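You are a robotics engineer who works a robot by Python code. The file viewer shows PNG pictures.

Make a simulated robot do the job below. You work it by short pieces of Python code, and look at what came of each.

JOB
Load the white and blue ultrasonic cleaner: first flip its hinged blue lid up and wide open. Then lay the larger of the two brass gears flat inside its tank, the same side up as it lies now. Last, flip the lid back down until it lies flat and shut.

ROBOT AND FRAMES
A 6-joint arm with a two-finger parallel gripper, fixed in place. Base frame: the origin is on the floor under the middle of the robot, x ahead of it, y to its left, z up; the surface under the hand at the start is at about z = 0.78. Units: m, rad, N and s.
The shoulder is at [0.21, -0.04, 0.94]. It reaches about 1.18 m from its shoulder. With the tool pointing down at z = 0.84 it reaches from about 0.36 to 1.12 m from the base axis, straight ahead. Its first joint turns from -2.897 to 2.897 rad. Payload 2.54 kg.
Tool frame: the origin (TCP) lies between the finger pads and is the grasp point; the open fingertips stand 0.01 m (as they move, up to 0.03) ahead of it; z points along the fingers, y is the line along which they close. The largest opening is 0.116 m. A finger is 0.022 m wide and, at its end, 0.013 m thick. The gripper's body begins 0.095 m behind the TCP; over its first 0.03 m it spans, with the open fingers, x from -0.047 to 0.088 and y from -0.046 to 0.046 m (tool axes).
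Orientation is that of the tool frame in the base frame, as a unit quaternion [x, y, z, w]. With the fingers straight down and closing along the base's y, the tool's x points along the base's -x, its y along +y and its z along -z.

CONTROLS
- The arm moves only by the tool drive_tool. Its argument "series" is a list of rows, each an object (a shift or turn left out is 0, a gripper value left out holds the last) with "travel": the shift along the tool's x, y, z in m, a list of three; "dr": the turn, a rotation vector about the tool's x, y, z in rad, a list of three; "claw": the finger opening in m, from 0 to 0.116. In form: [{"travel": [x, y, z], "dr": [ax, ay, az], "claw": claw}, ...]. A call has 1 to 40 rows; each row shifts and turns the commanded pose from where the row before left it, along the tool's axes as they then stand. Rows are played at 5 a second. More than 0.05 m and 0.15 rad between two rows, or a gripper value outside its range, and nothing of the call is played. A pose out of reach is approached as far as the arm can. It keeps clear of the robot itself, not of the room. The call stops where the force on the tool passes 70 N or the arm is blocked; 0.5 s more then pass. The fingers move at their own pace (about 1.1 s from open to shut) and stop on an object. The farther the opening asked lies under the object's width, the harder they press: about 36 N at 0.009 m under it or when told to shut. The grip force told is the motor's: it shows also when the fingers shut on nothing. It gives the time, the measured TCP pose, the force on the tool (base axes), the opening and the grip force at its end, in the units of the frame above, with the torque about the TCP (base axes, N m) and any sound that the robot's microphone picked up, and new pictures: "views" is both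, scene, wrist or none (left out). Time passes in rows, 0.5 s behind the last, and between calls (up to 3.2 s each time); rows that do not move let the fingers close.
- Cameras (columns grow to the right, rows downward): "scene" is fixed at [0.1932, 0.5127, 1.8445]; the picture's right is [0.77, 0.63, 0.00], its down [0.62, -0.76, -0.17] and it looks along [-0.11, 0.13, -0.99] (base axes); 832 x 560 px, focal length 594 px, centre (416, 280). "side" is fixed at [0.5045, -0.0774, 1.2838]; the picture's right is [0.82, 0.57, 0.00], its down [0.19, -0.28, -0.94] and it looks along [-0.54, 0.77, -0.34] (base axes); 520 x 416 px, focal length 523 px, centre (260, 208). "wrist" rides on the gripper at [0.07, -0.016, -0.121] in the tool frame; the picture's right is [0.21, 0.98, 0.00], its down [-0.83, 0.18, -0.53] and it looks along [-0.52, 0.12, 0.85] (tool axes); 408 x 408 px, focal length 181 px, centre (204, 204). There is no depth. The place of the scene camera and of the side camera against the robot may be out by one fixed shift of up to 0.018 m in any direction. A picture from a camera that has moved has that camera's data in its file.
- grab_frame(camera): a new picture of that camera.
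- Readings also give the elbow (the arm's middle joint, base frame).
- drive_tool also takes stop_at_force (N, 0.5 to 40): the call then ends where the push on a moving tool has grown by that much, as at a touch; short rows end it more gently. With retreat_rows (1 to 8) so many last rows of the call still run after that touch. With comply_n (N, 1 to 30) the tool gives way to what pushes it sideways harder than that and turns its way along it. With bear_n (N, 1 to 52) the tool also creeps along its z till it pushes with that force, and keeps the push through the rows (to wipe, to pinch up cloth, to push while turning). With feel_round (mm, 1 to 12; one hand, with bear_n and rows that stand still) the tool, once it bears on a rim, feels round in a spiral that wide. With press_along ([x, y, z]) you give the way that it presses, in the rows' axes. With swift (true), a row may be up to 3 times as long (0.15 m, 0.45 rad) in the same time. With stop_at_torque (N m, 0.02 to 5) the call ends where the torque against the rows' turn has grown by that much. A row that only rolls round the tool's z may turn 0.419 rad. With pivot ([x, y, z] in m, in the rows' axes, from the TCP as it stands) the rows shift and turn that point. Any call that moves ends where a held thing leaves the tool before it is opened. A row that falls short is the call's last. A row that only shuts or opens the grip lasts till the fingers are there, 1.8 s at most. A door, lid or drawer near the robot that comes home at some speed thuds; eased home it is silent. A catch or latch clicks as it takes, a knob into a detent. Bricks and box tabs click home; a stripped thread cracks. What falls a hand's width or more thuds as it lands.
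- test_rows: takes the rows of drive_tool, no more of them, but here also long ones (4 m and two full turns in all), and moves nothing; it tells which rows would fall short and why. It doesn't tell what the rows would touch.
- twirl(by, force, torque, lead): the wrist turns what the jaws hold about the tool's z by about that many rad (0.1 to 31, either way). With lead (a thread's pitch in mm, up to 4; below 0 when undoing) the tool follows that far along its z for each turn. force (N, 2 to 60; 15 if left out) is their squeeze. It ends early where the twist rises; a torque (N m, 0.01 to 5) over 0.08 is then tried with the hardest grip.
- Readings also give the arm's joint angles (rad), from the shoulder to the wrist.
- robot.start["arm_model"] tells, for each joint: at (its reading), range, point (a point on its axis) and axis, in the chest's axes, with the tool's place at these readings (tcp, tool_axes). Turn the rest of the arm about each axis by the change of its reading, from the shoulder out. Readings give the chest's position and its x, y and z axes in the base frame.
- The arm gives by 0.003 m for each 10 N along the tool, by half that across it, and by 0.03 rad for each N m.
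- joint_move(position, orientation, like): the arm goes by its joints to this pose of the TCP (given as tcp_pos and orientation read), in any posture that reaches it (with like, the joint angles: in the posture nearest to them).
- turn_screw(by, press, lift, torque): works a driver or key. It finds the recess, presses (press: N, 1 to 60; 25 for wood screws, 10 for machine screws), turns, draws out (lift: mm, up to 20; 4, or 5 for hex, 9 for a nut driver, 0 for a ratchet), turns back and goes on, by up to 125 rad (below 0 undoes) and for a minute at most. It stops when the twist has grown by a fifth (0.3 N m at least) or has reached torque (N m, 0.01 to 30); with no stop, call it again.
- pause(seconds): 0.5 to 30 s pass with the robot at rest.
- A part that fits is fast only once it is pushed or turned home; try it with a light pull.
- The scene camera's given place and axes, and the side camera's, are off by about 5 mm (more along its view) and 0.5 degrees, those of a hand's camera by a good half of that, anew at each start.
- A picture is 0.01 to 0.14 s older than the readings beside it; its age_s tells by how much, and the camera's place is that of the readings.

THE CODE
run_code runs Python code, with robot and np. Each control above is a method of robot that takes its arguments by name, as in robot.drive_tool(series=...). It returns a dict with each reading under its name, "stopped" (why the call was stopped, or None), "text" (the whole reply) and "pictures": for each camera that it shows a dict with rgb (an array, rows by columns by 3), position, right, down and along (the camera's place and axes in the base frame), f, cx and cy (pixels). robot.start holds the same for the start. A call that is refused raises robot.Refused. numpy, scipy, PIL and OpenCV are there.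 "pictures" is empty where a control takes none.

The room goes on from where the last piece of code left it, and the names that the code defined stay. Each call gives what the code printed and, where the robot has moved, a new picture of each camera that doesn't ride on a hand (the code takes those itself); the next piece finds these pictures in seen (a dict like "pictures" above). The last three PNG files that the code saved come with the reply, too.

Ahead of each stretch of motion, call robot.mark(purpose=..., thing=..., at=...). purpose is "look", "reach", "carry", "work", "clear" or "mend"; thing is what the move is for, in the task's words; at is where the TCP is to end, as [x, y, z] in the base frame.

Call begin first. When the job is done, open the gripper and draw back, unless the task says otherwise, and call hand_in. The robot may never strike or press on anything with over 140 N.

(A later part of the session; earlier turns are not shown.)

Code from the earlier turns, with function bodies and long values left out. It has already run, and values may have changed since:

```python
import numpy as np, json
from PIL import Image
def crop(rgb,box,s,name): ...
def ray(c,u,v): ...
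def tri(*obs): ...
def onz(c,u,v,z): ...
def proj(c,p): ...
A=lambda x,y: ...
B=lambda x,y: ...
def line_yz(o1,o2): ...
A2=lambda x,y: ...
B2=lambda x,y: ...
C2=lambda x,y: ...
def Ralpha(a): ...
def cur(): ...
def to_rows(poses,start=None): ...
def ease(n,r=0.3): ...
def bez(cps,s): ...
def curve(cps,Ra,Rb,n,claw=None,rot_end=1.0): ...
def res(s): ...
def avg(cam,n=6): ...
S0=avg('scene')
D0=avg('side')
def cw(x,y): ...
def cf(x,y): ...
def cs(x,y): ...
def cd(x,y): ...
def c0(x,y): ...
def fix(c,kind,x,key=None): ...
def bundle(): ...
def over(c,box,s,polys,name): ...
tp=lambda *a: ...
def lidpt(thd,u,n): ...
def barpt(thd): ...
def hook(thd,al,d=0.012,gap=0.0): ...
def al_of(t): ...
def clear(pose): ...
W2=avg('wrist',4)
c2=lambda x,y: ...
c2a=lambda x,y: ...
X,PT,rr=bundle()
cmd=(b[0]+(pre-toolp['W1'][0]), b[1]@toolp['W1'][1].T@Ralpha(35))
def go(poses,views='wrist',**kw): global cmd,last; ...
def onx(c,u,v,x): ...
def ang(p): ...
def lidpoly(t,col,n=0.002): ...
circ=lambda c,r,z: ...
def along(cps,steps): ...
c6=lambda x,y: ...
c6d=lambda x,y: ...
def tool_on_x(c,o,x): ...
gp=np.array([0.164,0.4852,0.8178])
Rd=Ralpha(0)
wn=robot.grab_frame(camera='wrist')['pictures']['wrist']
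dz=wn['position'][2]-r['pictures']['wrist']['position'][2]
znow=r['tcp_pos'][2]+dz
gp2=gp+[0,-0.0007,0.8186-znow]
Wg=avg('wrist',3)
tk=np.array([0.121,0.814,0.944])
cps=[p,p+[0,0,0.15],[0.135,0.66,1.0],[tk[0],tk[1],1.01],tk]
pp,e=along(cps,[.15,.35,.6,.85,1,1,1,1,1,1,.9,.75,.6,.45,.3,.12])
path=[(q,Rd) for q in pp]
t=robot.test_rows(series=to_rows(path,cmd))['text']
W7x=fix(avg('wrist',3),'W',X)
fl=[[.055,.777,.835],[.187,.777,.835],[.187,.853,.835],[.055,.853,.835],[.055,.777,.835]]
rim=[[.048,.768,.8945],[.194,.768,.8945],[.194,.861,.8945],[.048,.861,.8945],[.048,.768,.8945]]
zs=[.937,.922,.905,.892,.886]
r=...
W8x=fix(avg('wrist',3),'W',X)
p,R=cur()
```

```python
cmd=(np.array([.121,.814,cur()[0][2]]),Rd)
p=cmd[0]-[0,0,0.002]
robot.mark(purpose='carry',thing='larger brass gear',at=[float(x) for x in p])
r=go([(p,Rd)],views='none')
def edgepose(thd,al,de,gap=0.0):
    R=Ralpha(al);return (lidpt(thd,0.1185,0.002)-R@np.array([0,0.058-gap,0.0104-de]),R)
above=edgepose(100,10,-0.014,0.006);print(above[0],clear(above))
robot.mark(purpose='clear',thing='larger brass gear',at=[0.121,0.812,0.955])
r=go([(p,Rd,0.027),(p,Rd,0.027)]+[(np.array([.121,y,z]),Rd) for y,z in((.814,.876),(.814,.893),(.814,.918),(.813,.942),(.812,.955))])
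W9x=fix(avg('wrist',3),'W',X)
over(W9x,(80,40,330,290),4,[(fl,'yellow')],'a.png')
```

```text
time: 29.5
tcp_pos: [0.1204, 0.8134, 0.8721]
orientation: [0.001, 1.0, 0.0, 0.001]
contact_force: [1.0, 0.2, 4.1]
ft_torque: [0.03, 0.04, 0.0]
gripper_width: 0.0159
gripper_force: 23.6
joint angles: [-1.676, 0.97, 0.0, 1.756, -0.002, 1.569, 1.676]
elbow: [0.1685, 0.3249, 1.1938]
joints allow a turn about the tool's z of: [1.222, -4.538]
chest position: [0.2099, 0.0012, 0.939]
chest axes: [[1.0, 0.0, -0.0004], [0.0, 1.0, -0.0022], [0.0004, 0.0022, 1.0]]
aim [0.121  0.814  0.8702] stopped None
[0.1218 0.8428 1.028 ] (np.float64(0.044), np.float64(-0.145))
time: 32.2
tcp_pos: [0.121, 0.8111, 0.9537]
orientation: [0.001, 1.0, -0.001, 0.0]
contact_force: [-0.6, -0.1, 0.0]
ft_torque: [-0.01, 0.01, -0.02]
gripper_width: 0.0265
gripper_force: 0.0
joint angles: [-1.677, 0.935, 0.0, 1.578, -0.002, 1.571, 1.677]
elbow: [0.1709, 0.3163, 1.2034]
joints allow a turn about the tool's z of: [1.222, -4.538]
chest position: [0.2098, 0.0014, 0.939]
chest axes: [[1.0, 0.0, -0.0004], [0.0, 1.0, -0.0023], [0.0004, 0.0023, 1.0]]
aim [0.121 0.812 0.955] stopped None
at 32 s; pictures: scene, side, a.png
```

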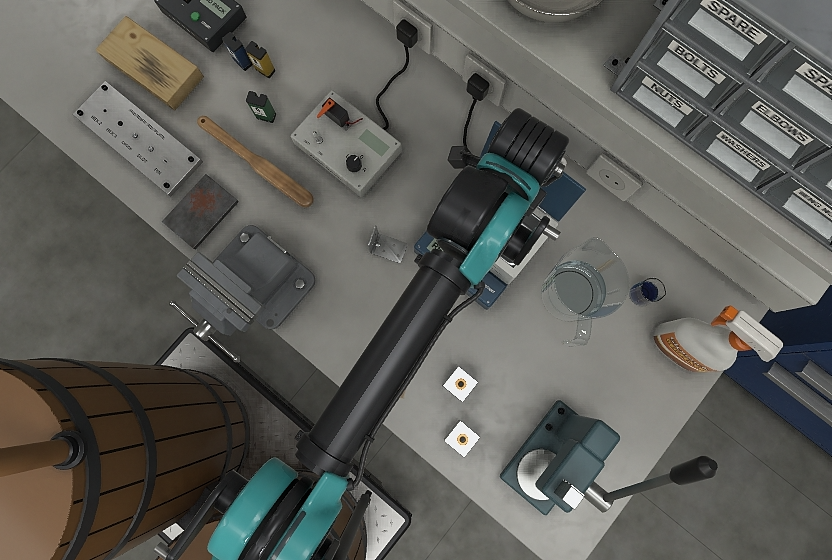

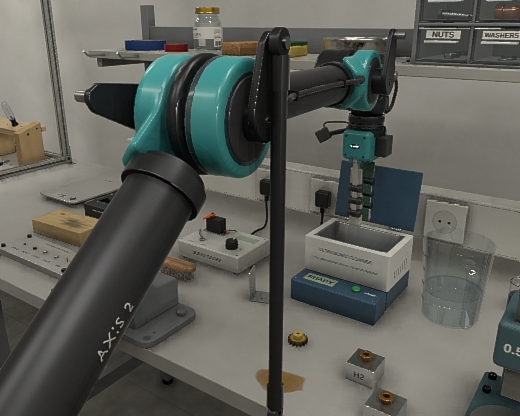

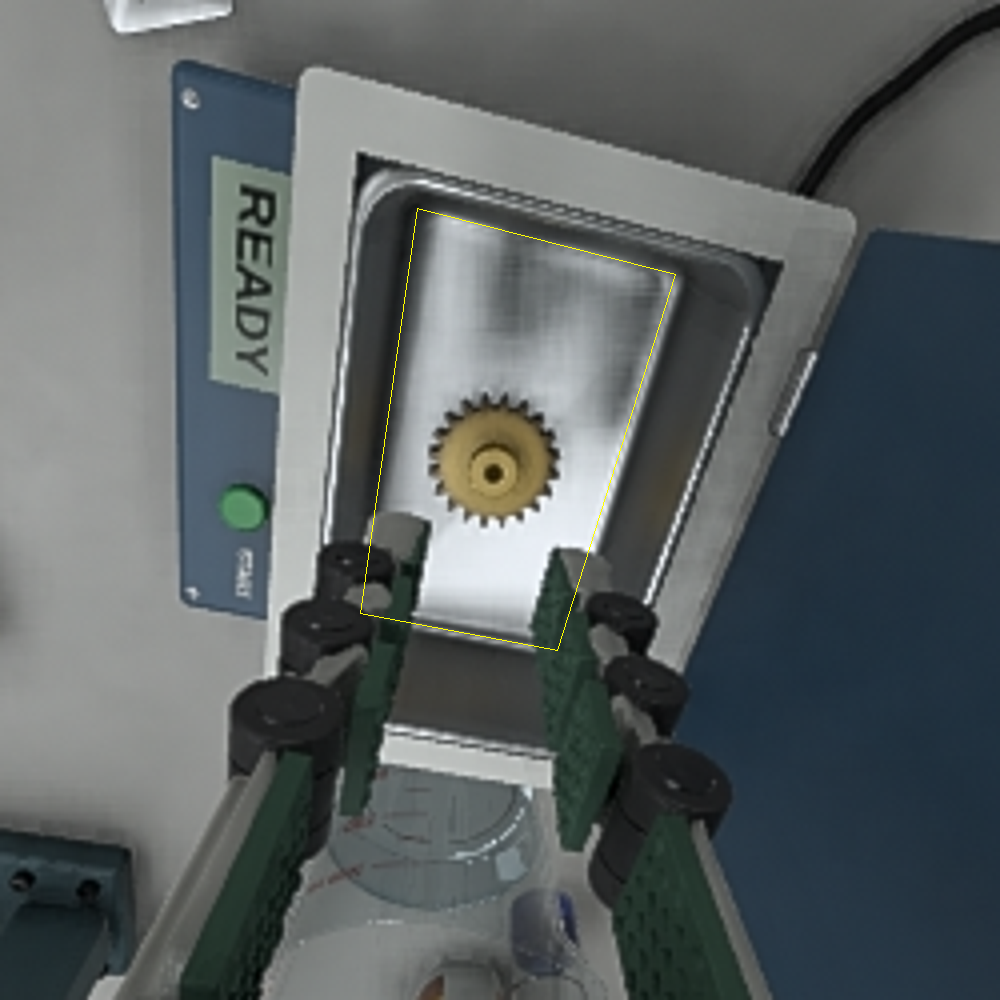

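```python
off=np.array([0,0.001,-0.001])   # the arm ends a little short and high here
path=[(np.array([.121,.811,.964]),Ralpha(1),0.045),(np.array([.121,.809,.984]),Ralpha(3),0.07),(np.array([.121,.808,1.008]),Ralpha(5),0.095),
(np.array([.1212,.811,1.029]),Ralpha(7),0.116),(np.array([.1215,.823,1.039]),Ralpha(9),0.116),(np.array([.1218,.836,1.037]),Ralpha(10),0.116)]
for de in(-.014,-.004,.004,.009): q=edgepose(100,10,de,0.006);path.append((q[0]+off,q[1],0.116))
lidline=np.array([lidpt(100,u,0) for u in np.linspace(0,.1185,60)])
for q in path:
    w_=q[2];tip=np.interp(w_,[.03,.06,.09,.116],[.0315,.029,.022,.0104])
    fp=np.array([q[0]+q[1]@[0,w_/2+dy,tip-dz] for dy,dz in[(0,0),(.012,0),(.017,.027),(.017,.053),(.017,.08),(0,.02)]])
    print(q[0],'finger-lid',round(np.min(np.linalg.norm(fp[:,None,1:]-lidline[None,:,1:],axis=2)),4),'shelf',clear(q[:2])[0])
robot.mark(purpose='reach',thing='blue lid',at=[float(x) for x in path[-1][0]])
r=go(path)
def inTool(pt): p,R=cur();return R.T@(pt-p)
print('edge',inTool(lidpt(100,.1185,.002)),'bar',inTool(barpt(100)))
W10x=fix(avg('wrist',3),'W',X)
over(W10x,(200,70,370,310),4.5,[lidpoly(100,'red'),([barpt(100)+[-.03,0,0],barpt(100)+[.03,0,0]],'red')],'a.png')
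```

```text
[0.121 0.811 0.964] finger-lid 0.0357 shelf 0.053
[0.121 0.809 0.984] finger-lid 0.029 shelf 0.061
[0.121 0.808 1.008] finger-lid 0.0234 shelf 0.067
[0.1212 0.811  1.029 ] finger-lid 0.02 shelf 0.068
[0.1215 0.823  1.039 ] finger-lid 0.0264 shelf 0.059
[0.1218 0.836  1.037 ] finger-lid 0.0235 shelf 0.049
[0.1218 0.8438 1.027 ] finger-lid 0.0149 shelf 0.043
[0.1218 0.8455 1.0172] finger-lid 0.009 shelf 0.043
[0.1218 0.8469 1.0093] finger-lid 0.0102 shelf 0.043
[0.1218 0.8478 1.0044] finger-lid 0.0119 shelf 0.043
time: 34.6
tcp_pos: [0.1218, 0.846, 1.0046]
orientation: [-0.001, 0.996, 0.088, 0.002]
contact_force: [-0.4, -0.4, 0.4]
ft_torque: [0.02, 0.01, 0.02]
gripper_width: 0.1159
gripper_force: 0.1
joint angles: [-1.677, 0.911, 0.0, 1.482, -0.023, 1.393, 1.679]
elbow: [0.1744, 0.3104, 1.2117]
joints allow a turn about the tool's z of: [1.222, -4.538]
chest position: [0.2098, 0.0014, 0.939]
chest axes: [[1.0, 0.0, -0.0004], [0.0, 1.0, -0.0024], [0.0004, 0.0024, 1.0]]
aim [0.1218 0.8478 1.0044] stopped None
edge [-0.0001  0.0529  0.0009] bar [-0.      0.0725  0.0267]
at 35 s; pictures: scene, side, a.png
```

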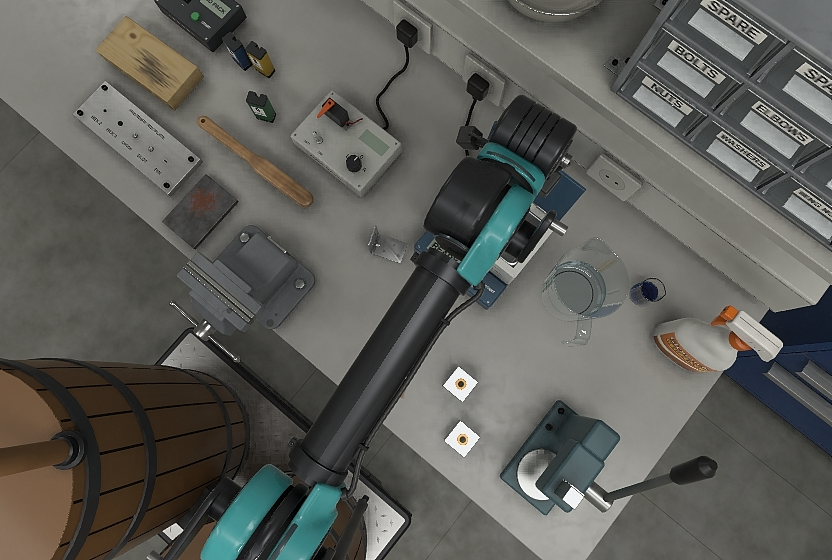

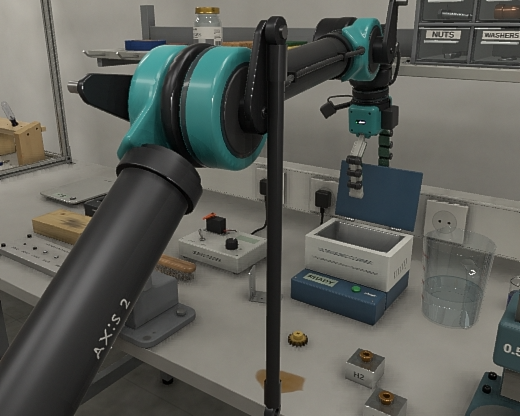

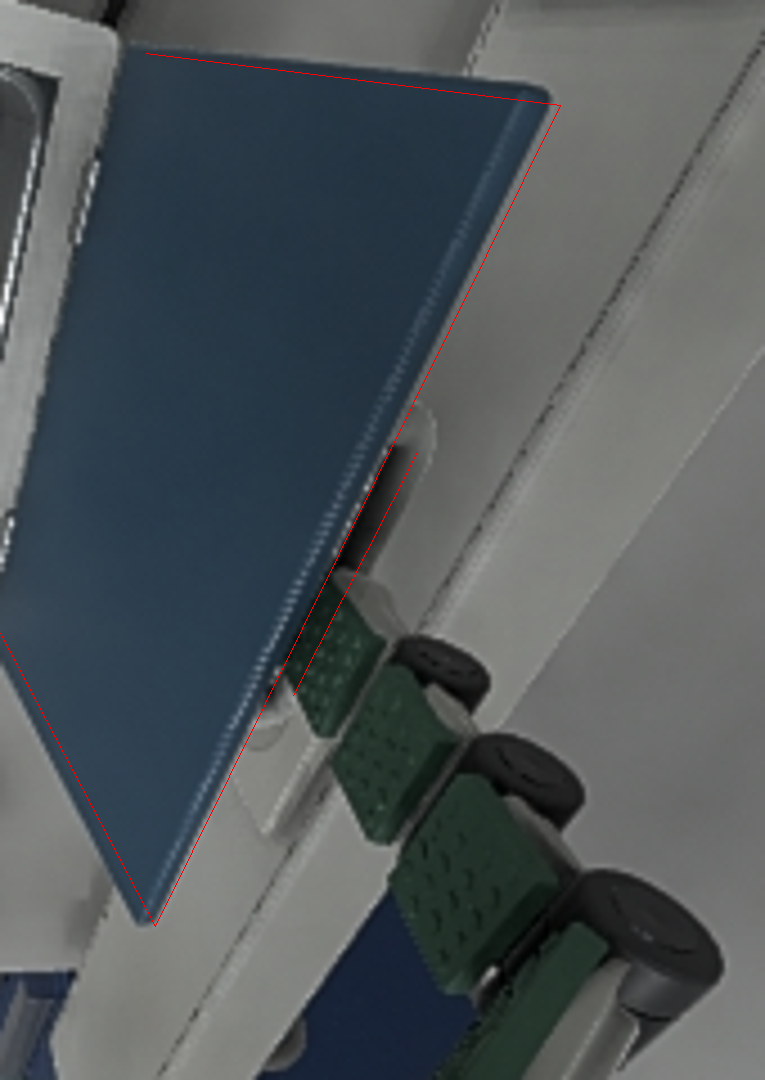

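```python
path=[edgepose(*a) for a in((99,10,.013),(96.5,10,.021),(94,10.5,.029),(92,11,.034))]
robot.mark(purpose='work',thing='blue lid',at=[float(x) for x in hook(0,35,0.011,0.0055)[0]])
r=go(path,stop_at_force=4)
W11x=fix(avg('wrist',3),'W',X)
for t in(90,92,94): print(t,'edge',inTool(lidpt(t,.1185,.002)),'bar',inTool(barpt(t)))
over(W11x,(200,70,370,310),4.5,[lidpoly(92,'red'),lidpoly(88,'yellow'),([barpt(92)+[-.03,0,0],barpt(92)+[.03,0,0]],'red')],'a.png')
```

```text
time: 36.5
tcp_pos: [0.1232, 0.8303, 0.9871]
orientation: [0.0, 0.996, 0.092, -0.002]
contact_force: [-0.2, -0.5, 0.2]
ft_torque: [-0.03, 0.02, -0.02]
gripper_width: 0.1159
gripper_force: 0.1
joint angles: [-1.676, 0.843, 0.0, 1.587, -0.017, 1.384, 1.677]
elbow: [0.1729, 0.2905, 1.2364]
joints allow a turn about the tool's z of: [1.222, -4.538]
chest position: [0.2098, 0.0013, 0.939]
chest axes: [[1.0, 0.0, -0.0004], [0.0, 1.0, -0.0022], [0.0004, 0.0022, 1.0]]
stopped in row 4: the force on the tool changed by as much as was asked; the commanded pose now lies on the row's line, as far along as the tool got
aim [0.1218 0.8294 0.9808] stopped stopped in row 4: the force on the tool changed by as much as was asked; the commanded pose now lies on the row's line, as far along as the tool got
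90 edge [ 0.0015  0.0517 -0.0189] bar [0.0015 0.0753 0.0033]
92 edge [ 0.0015  0.0557 -0.018 ] bar [0.0015 0.0786 0.005 ]
94 edge [ 0.0015  0.0598 -0.017 ] bar [0.0014 0.0818 0.0068]
at 36 s; pictures: scene, side, a.png
```

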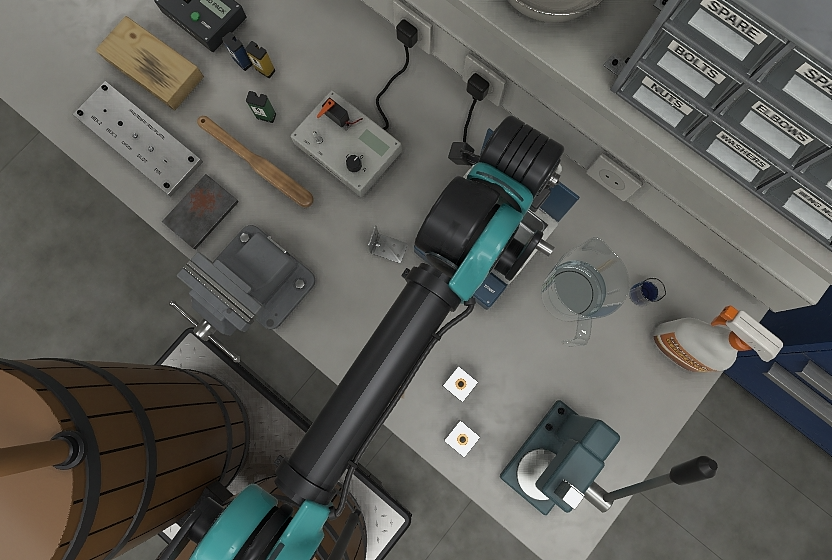

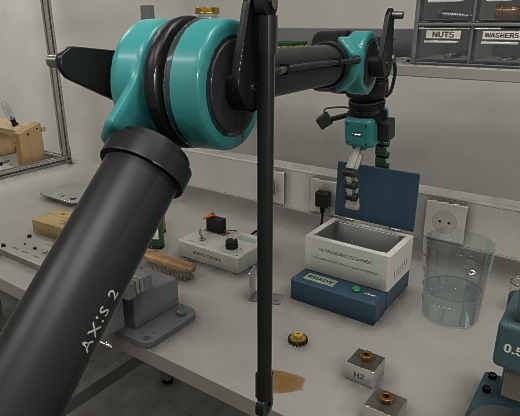

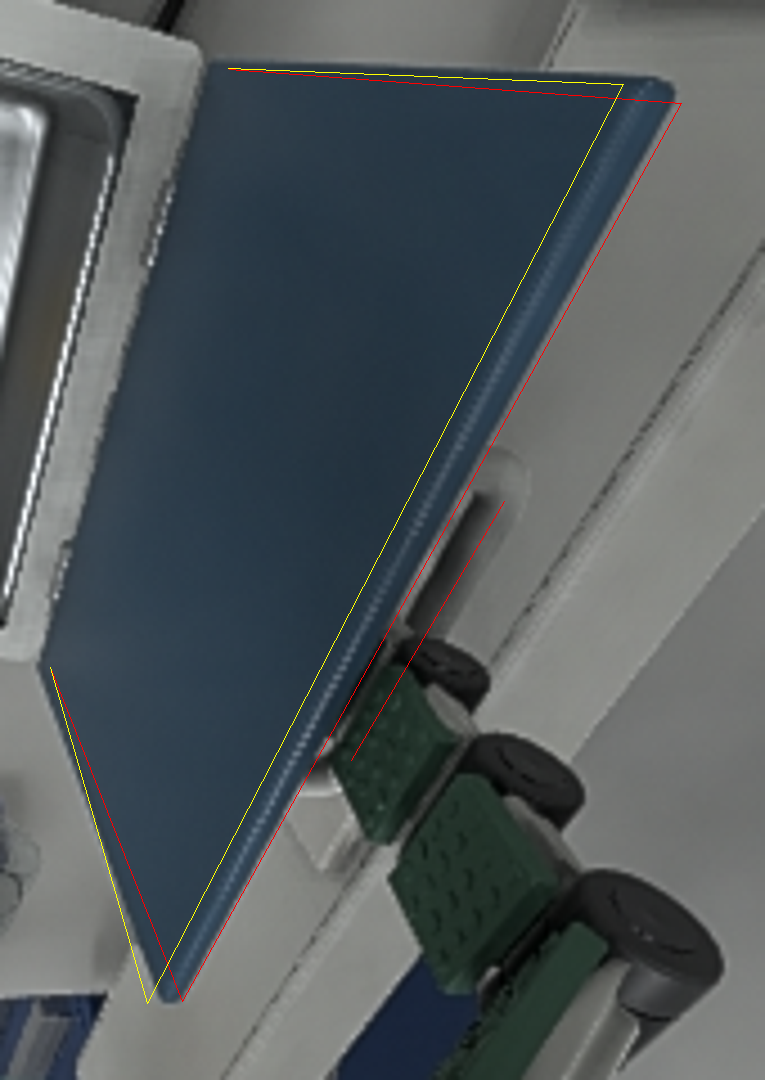

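```python
a_,b_=path[2][0],path[3][0];pm=cur()[0];s_=float((pm-a_)@(b_-a_)/((b_-a_)@(b_-a_)));print(a_,b_,s_)
s_=np.clip(s_,0,1);cmd=(a_+s_*(b_-a_),Ralpha(10.5+.5*s_));print('cmd',cmd[0],'measured',pm)
R=cmd[1];lat=float((pm-cmd[0])@R[:,1]);print('lateral lag',lat)
tgt=cmd[0]+R[:,2]*0.007+R[:,1]*0.0005
r=go([((cmd[0]+tgt)/2,R),(tgt,R)],stop_at_force=4)
W12x=fix(avg('wrist',3),'W',X)
for t in(90,92): print(t,'edge',inTool(lidpt(t,.1185,.002)),'bar',inTool(barpt(t)))
over(W12x,(200,70,370,310),4.5,[lidpoly(92,'red'),lidpoly(88,'yellow'),([barpt(92)+[-.03,0,0],barpt(92)+[.03,0,0]],'red')],'a.png')
```

```text
[0.1218 0.8323 0.9859] [0.1218 0.8294 0.9808] -0.011477933353750152
cmd [0.1218 0.8323 0.9859] measured [0.1232 0.8303 0.9871]
lateral lag -0.0017372509773879651
time: 37.3
tcp_pos: [0.1201, 0.8328, 0.9799]
orientation: [0.0, 0.996, 0.091, -0.002]
contact_force: [-0.4, 0.4, 0.7]
ft_torque: [0.02, 0.01, 0.01]
gripper_width: 0.1159
gripper_force: 0.1
joint angles: [-1.677, 0.852, 0.0, 1.597, -0.017, 1.386, 1.679]
elbow: [0.1742, 0.2929, 1.2331]
joints allow a turn about the tool's z of: [1.222, -4.538]
chest position: [0.2098, 0.0013, 0.939]
chest axes: [[1.0, 0.0, -0.0004], [0.0, 1.0, -0.0023], [0.0004, 0.0023, 1.0]]
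aim [0.1218 0.8341 0.9791] stopped None
90 edge [-0.0015  0.0505 -0.0266] bar [-0.0016  0.0742 -0.0044]
92 edge [-0.0015  0.0546 -0.0257] bar [-0.0016  0.0774 -0.0027]
at 37 s; pictures: scene, side, a.png
```

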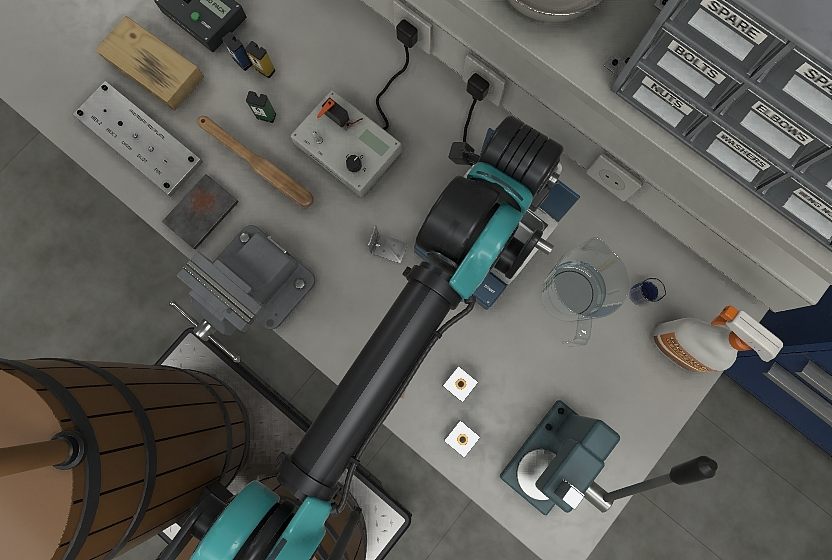

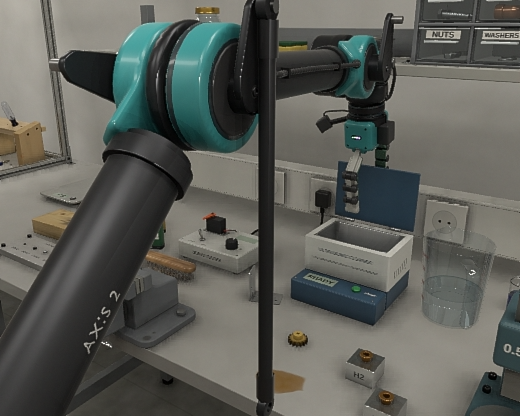

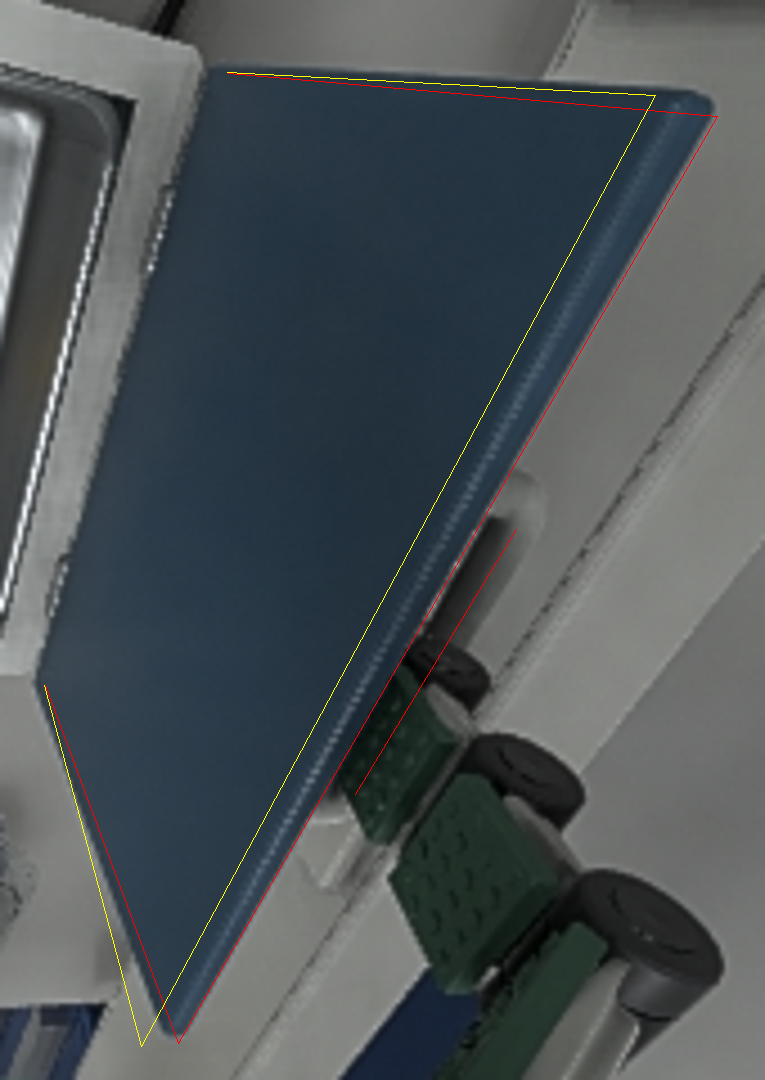

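```python
al2=lambda t: float(np.interp(t,[0,35,55,75,90],[35,35,29,18.5,10.5]))
ts=90-(90-8)*ease(16,0.3)
path=[hook(t,al2(t)) for t in ts];print(np.round(ts,1),path[0][0],cmd[0],min(clear(q)[0] for q in path))
robot.mark(purpose='work',thing='blue lid',at=[float(x) for x in hook(0,35,0.011,0.0055)[0]])
r=go(path)
W13x=fix(avg('wrist',3),'W',X)
print('bar',inTool(barpt(8)))
over(W13x,(190,60,370,300),4.5,[lidpoly(8,'red'),lidpoly(14,'yellow')],'a.png')
```

```text
[89.2 87.  83.1 77.8 70.9 63.6 56.3 49.  41.7 34.4 27.1 20.2 14.9 11.
  8.8  8. ] [0.1218 0.8311 0.9824] [0.1218 0.8341 0.9791] 0.066
time: 40.7
tcp_pos: [0.1217, 0.7202, 0.8951]
orientation: [-0.001, 0.954, 0.301, 0.003]
contact_force: [0.0, -0.9, -0.7]
ft_torque: [0.04, -0.01, -0.04]
gripper_width: 0.1159
gripper_force: 0.1
joint angles: [-1.716, 0.485, 0.0, 2.213, -0.106, 0.967, 1.749]
elbow: [0.1765, 0.1638, 1.3336]
joints allow a turn about the tool's z of: [1.222, -4.712]
chest position: [0.21, 0.0017, 0.94]
chest axes: [[1.0, 0.0, -0.0004], [0.0, 1.0, -0.0015], [0.0004, 0.0015, 1.0]]
aim [0.1218 0.7199 0.8959] stopped None
bar [-0.0003  0.0744 -0.0024]
at 41 s; pictures: scene, side, a.png
```

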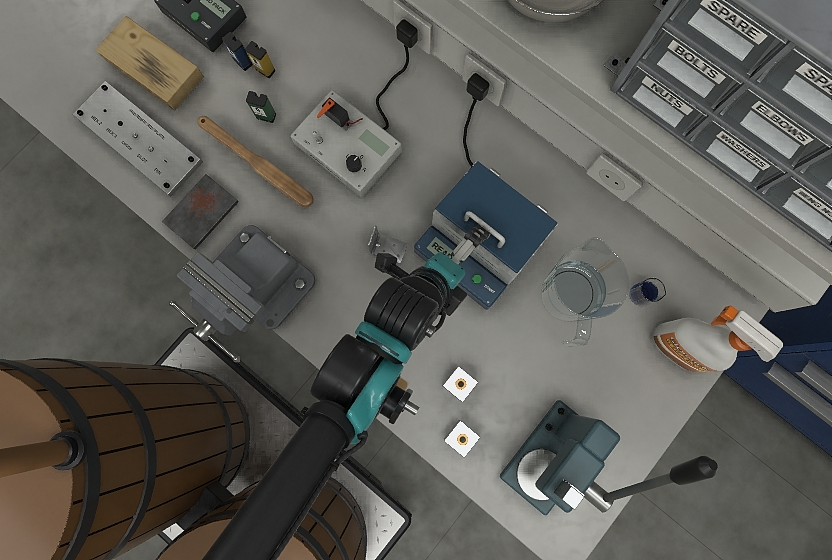

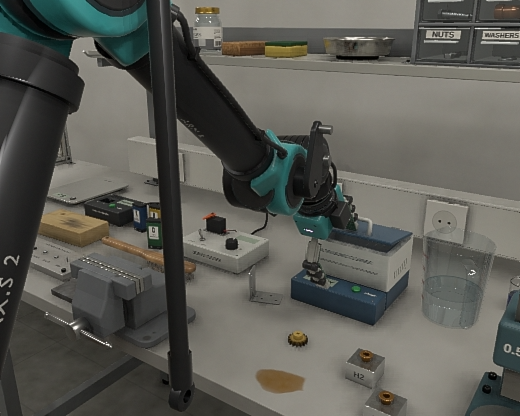

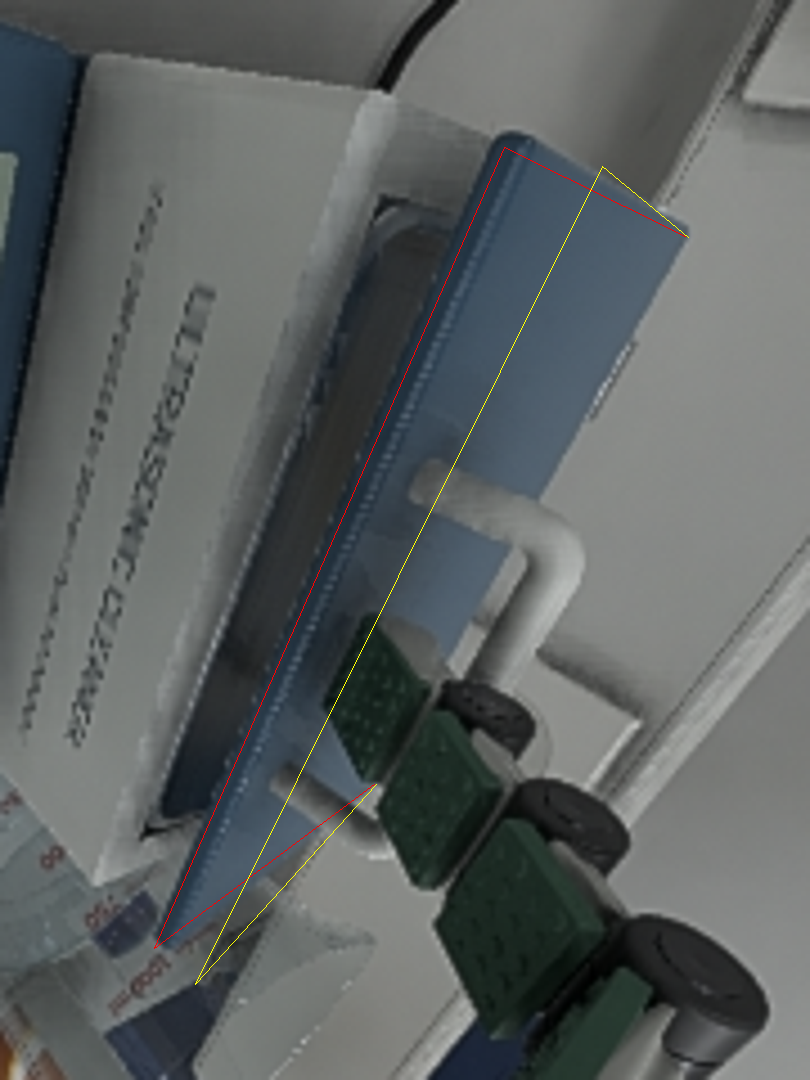

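```python
path=[hook(5.5,35),hook(3.3,35),hook(1.6,35),hook(0.3,35),hook(0,35,.0115,.0015),hook(0,35,.011,.003),hook(0,35,.0105,.0048)]
r=go(path,stop_at_force=5)
W14x=fix(avg('wrist',4),'W',X)
print('bar',inTool(barpt(0)))
over(W14x,(200,70,380,300),4.5,[lidpoly(0,'red')],'a.png');over(fix(W2,'W',X),(200,70,380,300),4.5,[lidpoly(0,'red')],'b.png')
```

```text
time: 42.5
tcp_pos: [0.1213, 0.7103, 0.8811]
orientation: [0.0, 0.954, 0.3, 0.002]
contact_force: [-0.8, 0.1, 0.7]
ft_torque: [0.03, 0.02, 0.02]
gripper_width: 0.1159
gripper_force: 0.1
joint angles: [-1.719, 0.489, 0.0, 2.257, -0.108, 0.967, 1.751]
elbow: [0.1787, 0.1658, 1.334]
joints allow a turn about the tool's z of: [1.222, -4.712]
chest position: [0.21, 0.0017, 0.94]
chest axes: [[1.0, 0.0, -0.0004], [0.0, 1.0, -0.0015], [0.0004, 0.0015, 1.0]]
heard: thud
aim [0.1218 0.71   0.8806] stopped None
bar [-0.0005  0.0785  0.0001]
at 43 s; pictures: scene, side, a.png, b.png
```

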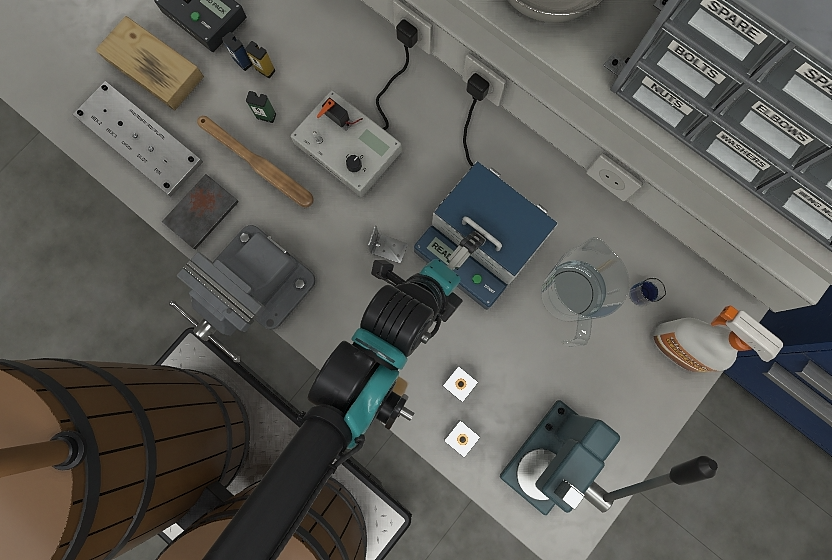

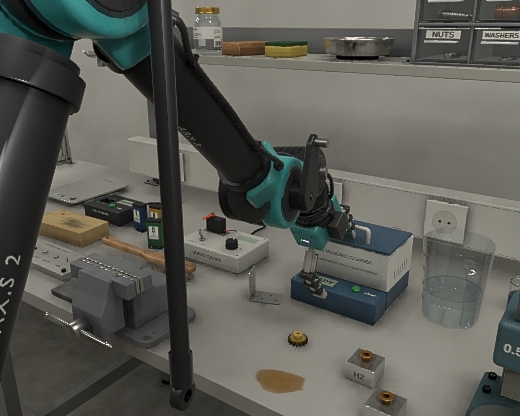

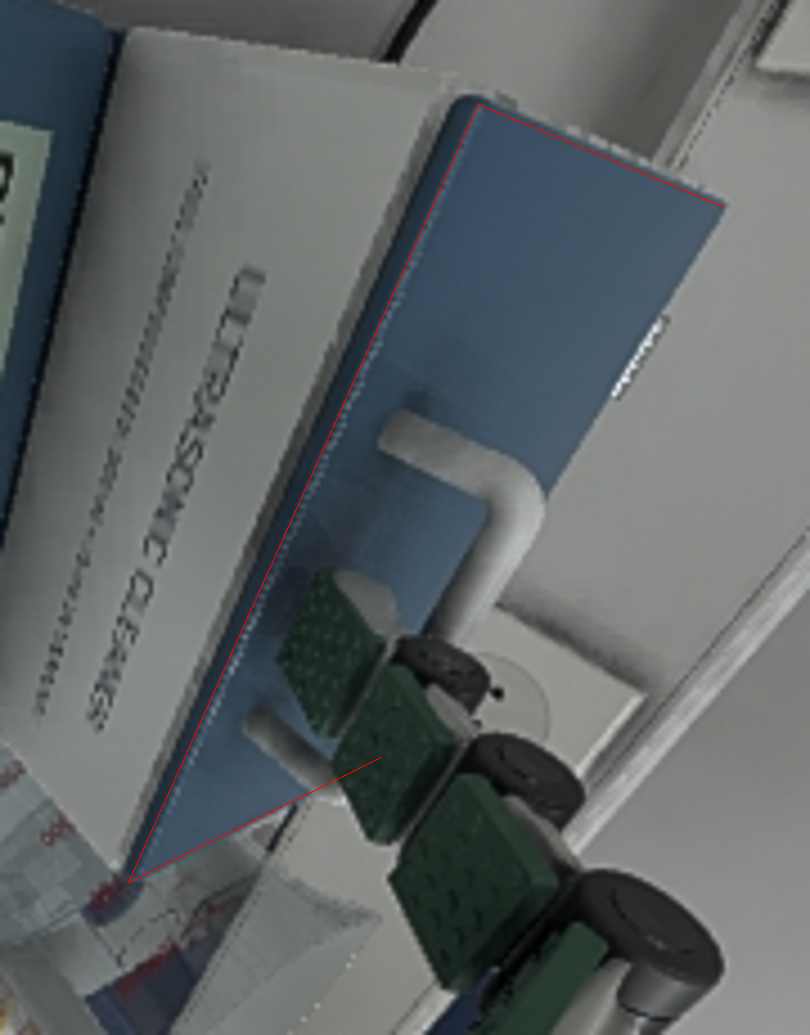

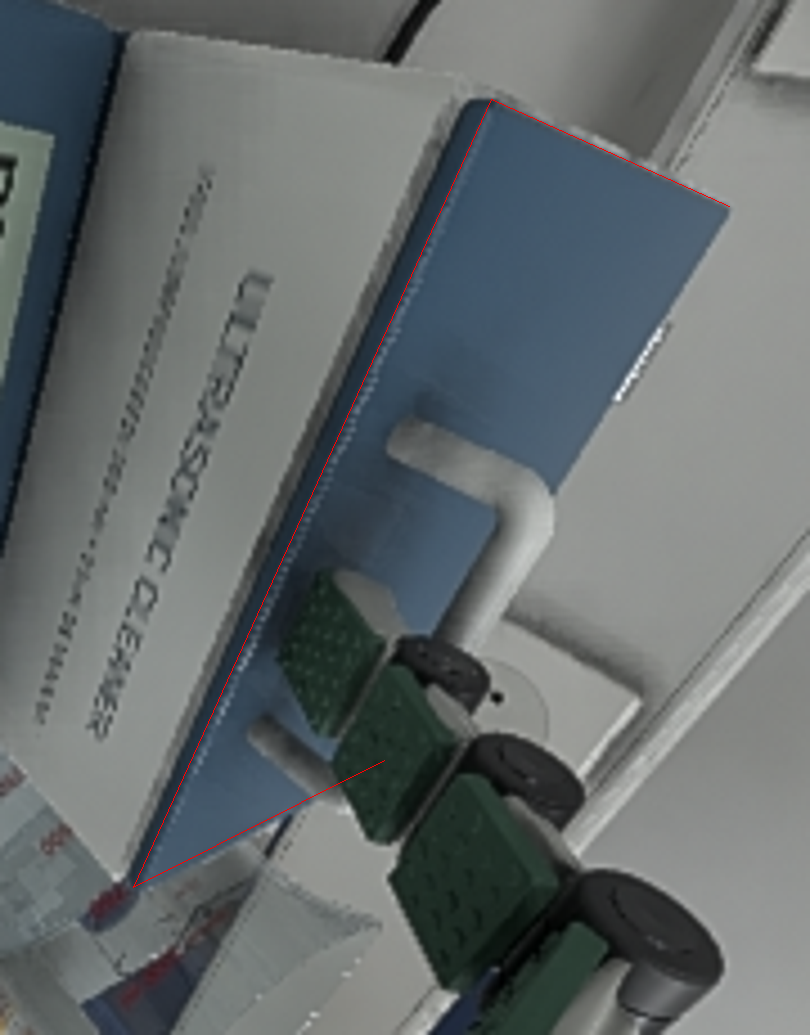

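```python
p,R=cmd;z=R[:,2]
end=p-0.10*z+[0,-0.02,0.07]
pp,e=along([p,p-0.06*z,p-0.10*z,end],[.2,.45,.75,1,1,1,.7,.3])
robot.mark(purpose='clear',thing='blue lid',at=[float(x) for x in end])
r=go([(q,R) for q in pp])
Se=avg('scene',4);De=avg('side',4)
def pair(a,b,box,s,name):
    ims=[Image.fromarray(np.asarray(c['rgb']).astype('uint8')).crop(box) for c in(a,b)]
    im=Image.new('RGB',(ims[0].width*2,ims[0].height));im.paste(ims[0],(0,0));im.paste(ims[1],(ims[0].width,0));im.resize((im.width*s,im.height*s),Image.LANCZOS).save(name)
pair(S0,Se,(400,150,570,320),4,'a.png');pair(D0,De,(280,205,425,335),5,'b.png')
crop(r['pictures']['wrist']['rgb'],(0,0,408,408),2.2,'c.png')
```

```text
len 0.1715342042797428 max step 0.031765593385137555
time: 44.5
tcp_pos: [0.1188, 0.6323, 1.033]
orientation: [0.0, 0.954, 0.3, 0.0]
contact_force: [0.4, -0.2, 0.0]
ft_torque: [0.0, -0.01, -0.01]
gripper_width: 0.1159
gripper_force: 0.0
joint angles: [-1.74, 0.161, 0.0, 1.948, -0.117, 0.969, 1.777]
elbow: [0.1979, 0.03, 1.3811]
joints allow a turn about the tool's z of: [1.222, -4.712]
chest position: [0.21, 0.0013, 0.94]
chest axes: [[1.0, 0.0, -0.0004], [0.0, 1.0, -0.0011], [0.0004, 0.0011, 1.0]]
aim [0.1218 0.6327 1.0325] stopped None
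at 45 s; pictures: scene, side, a.png, b.png, c.png
```

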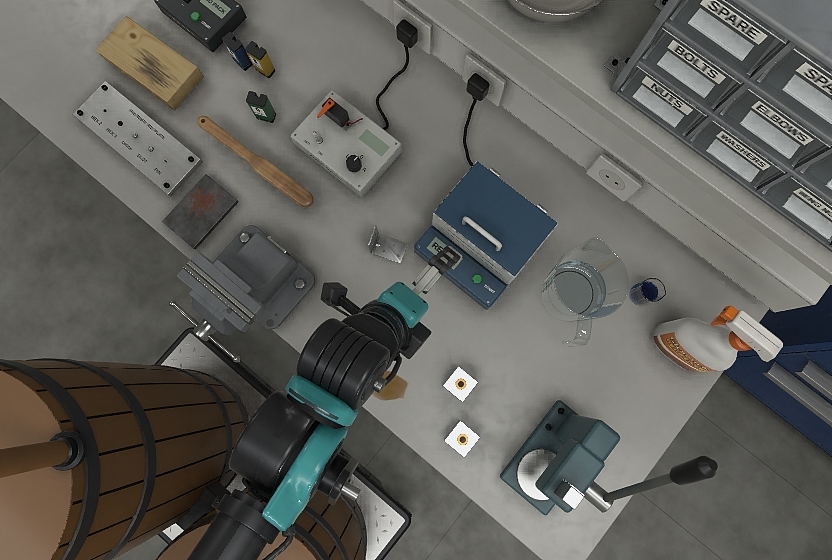

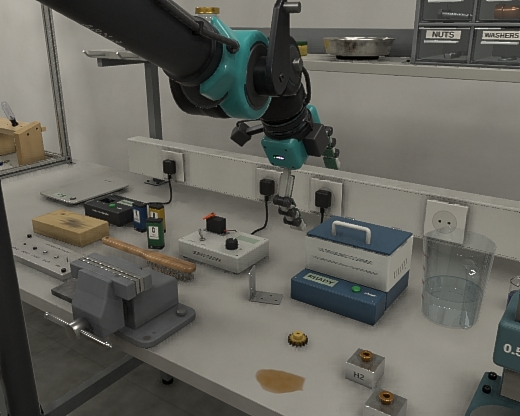

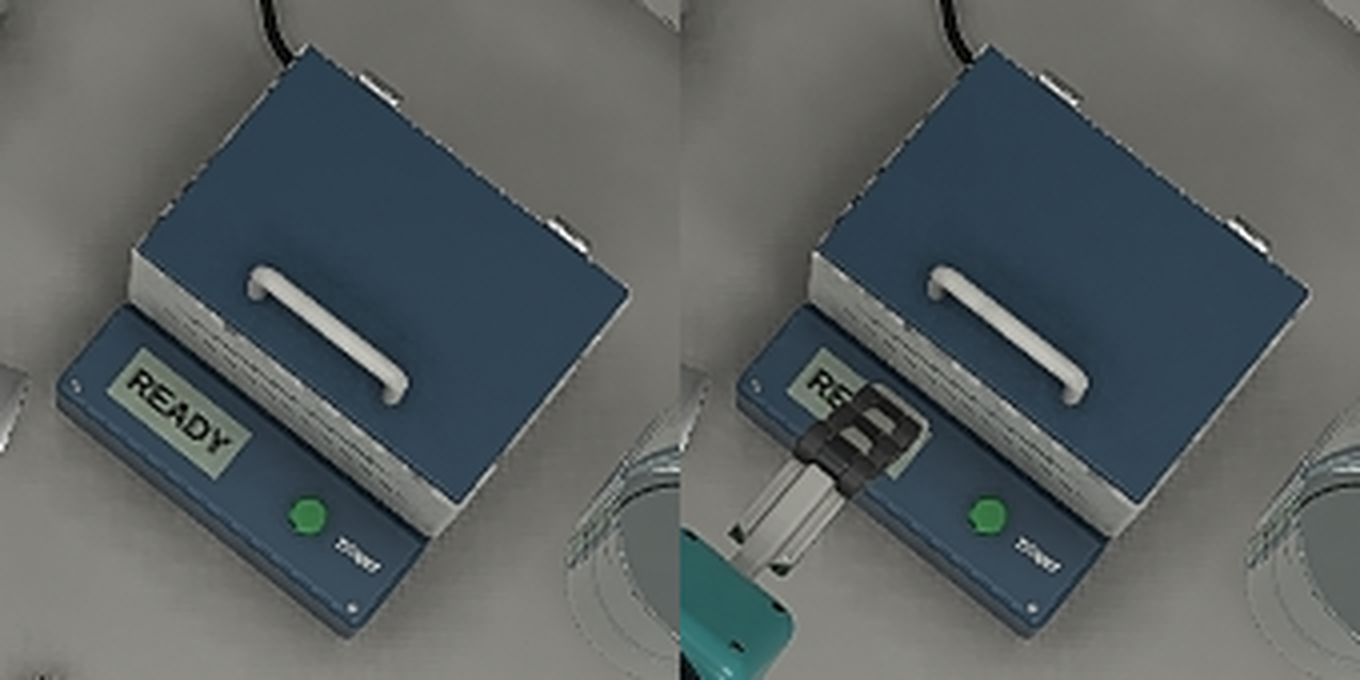

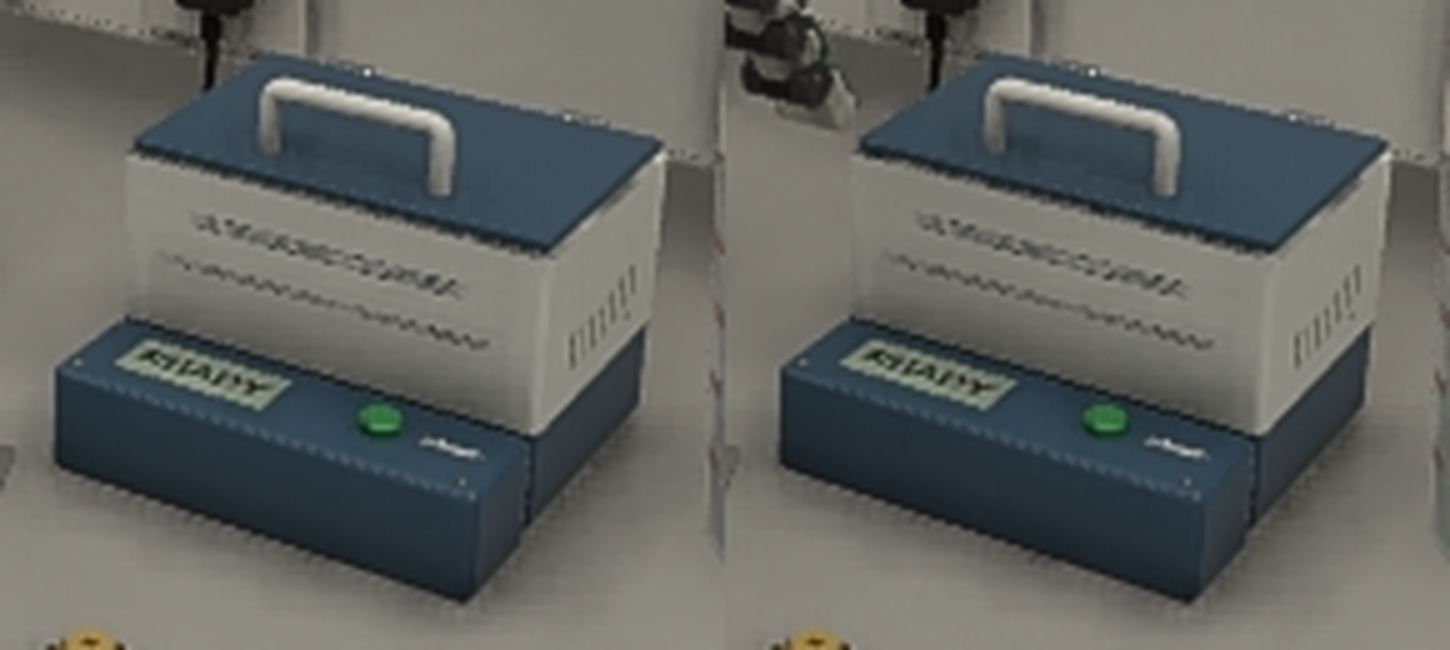

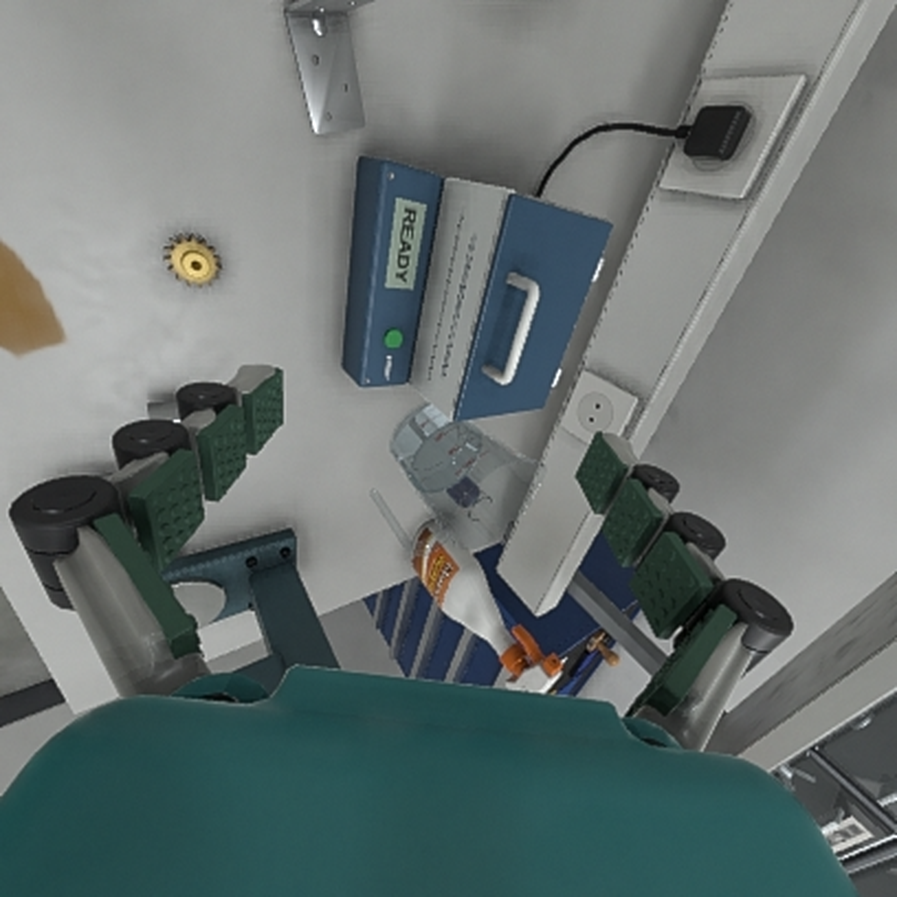

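Request:
hand_in()

```text
Handed in.
```

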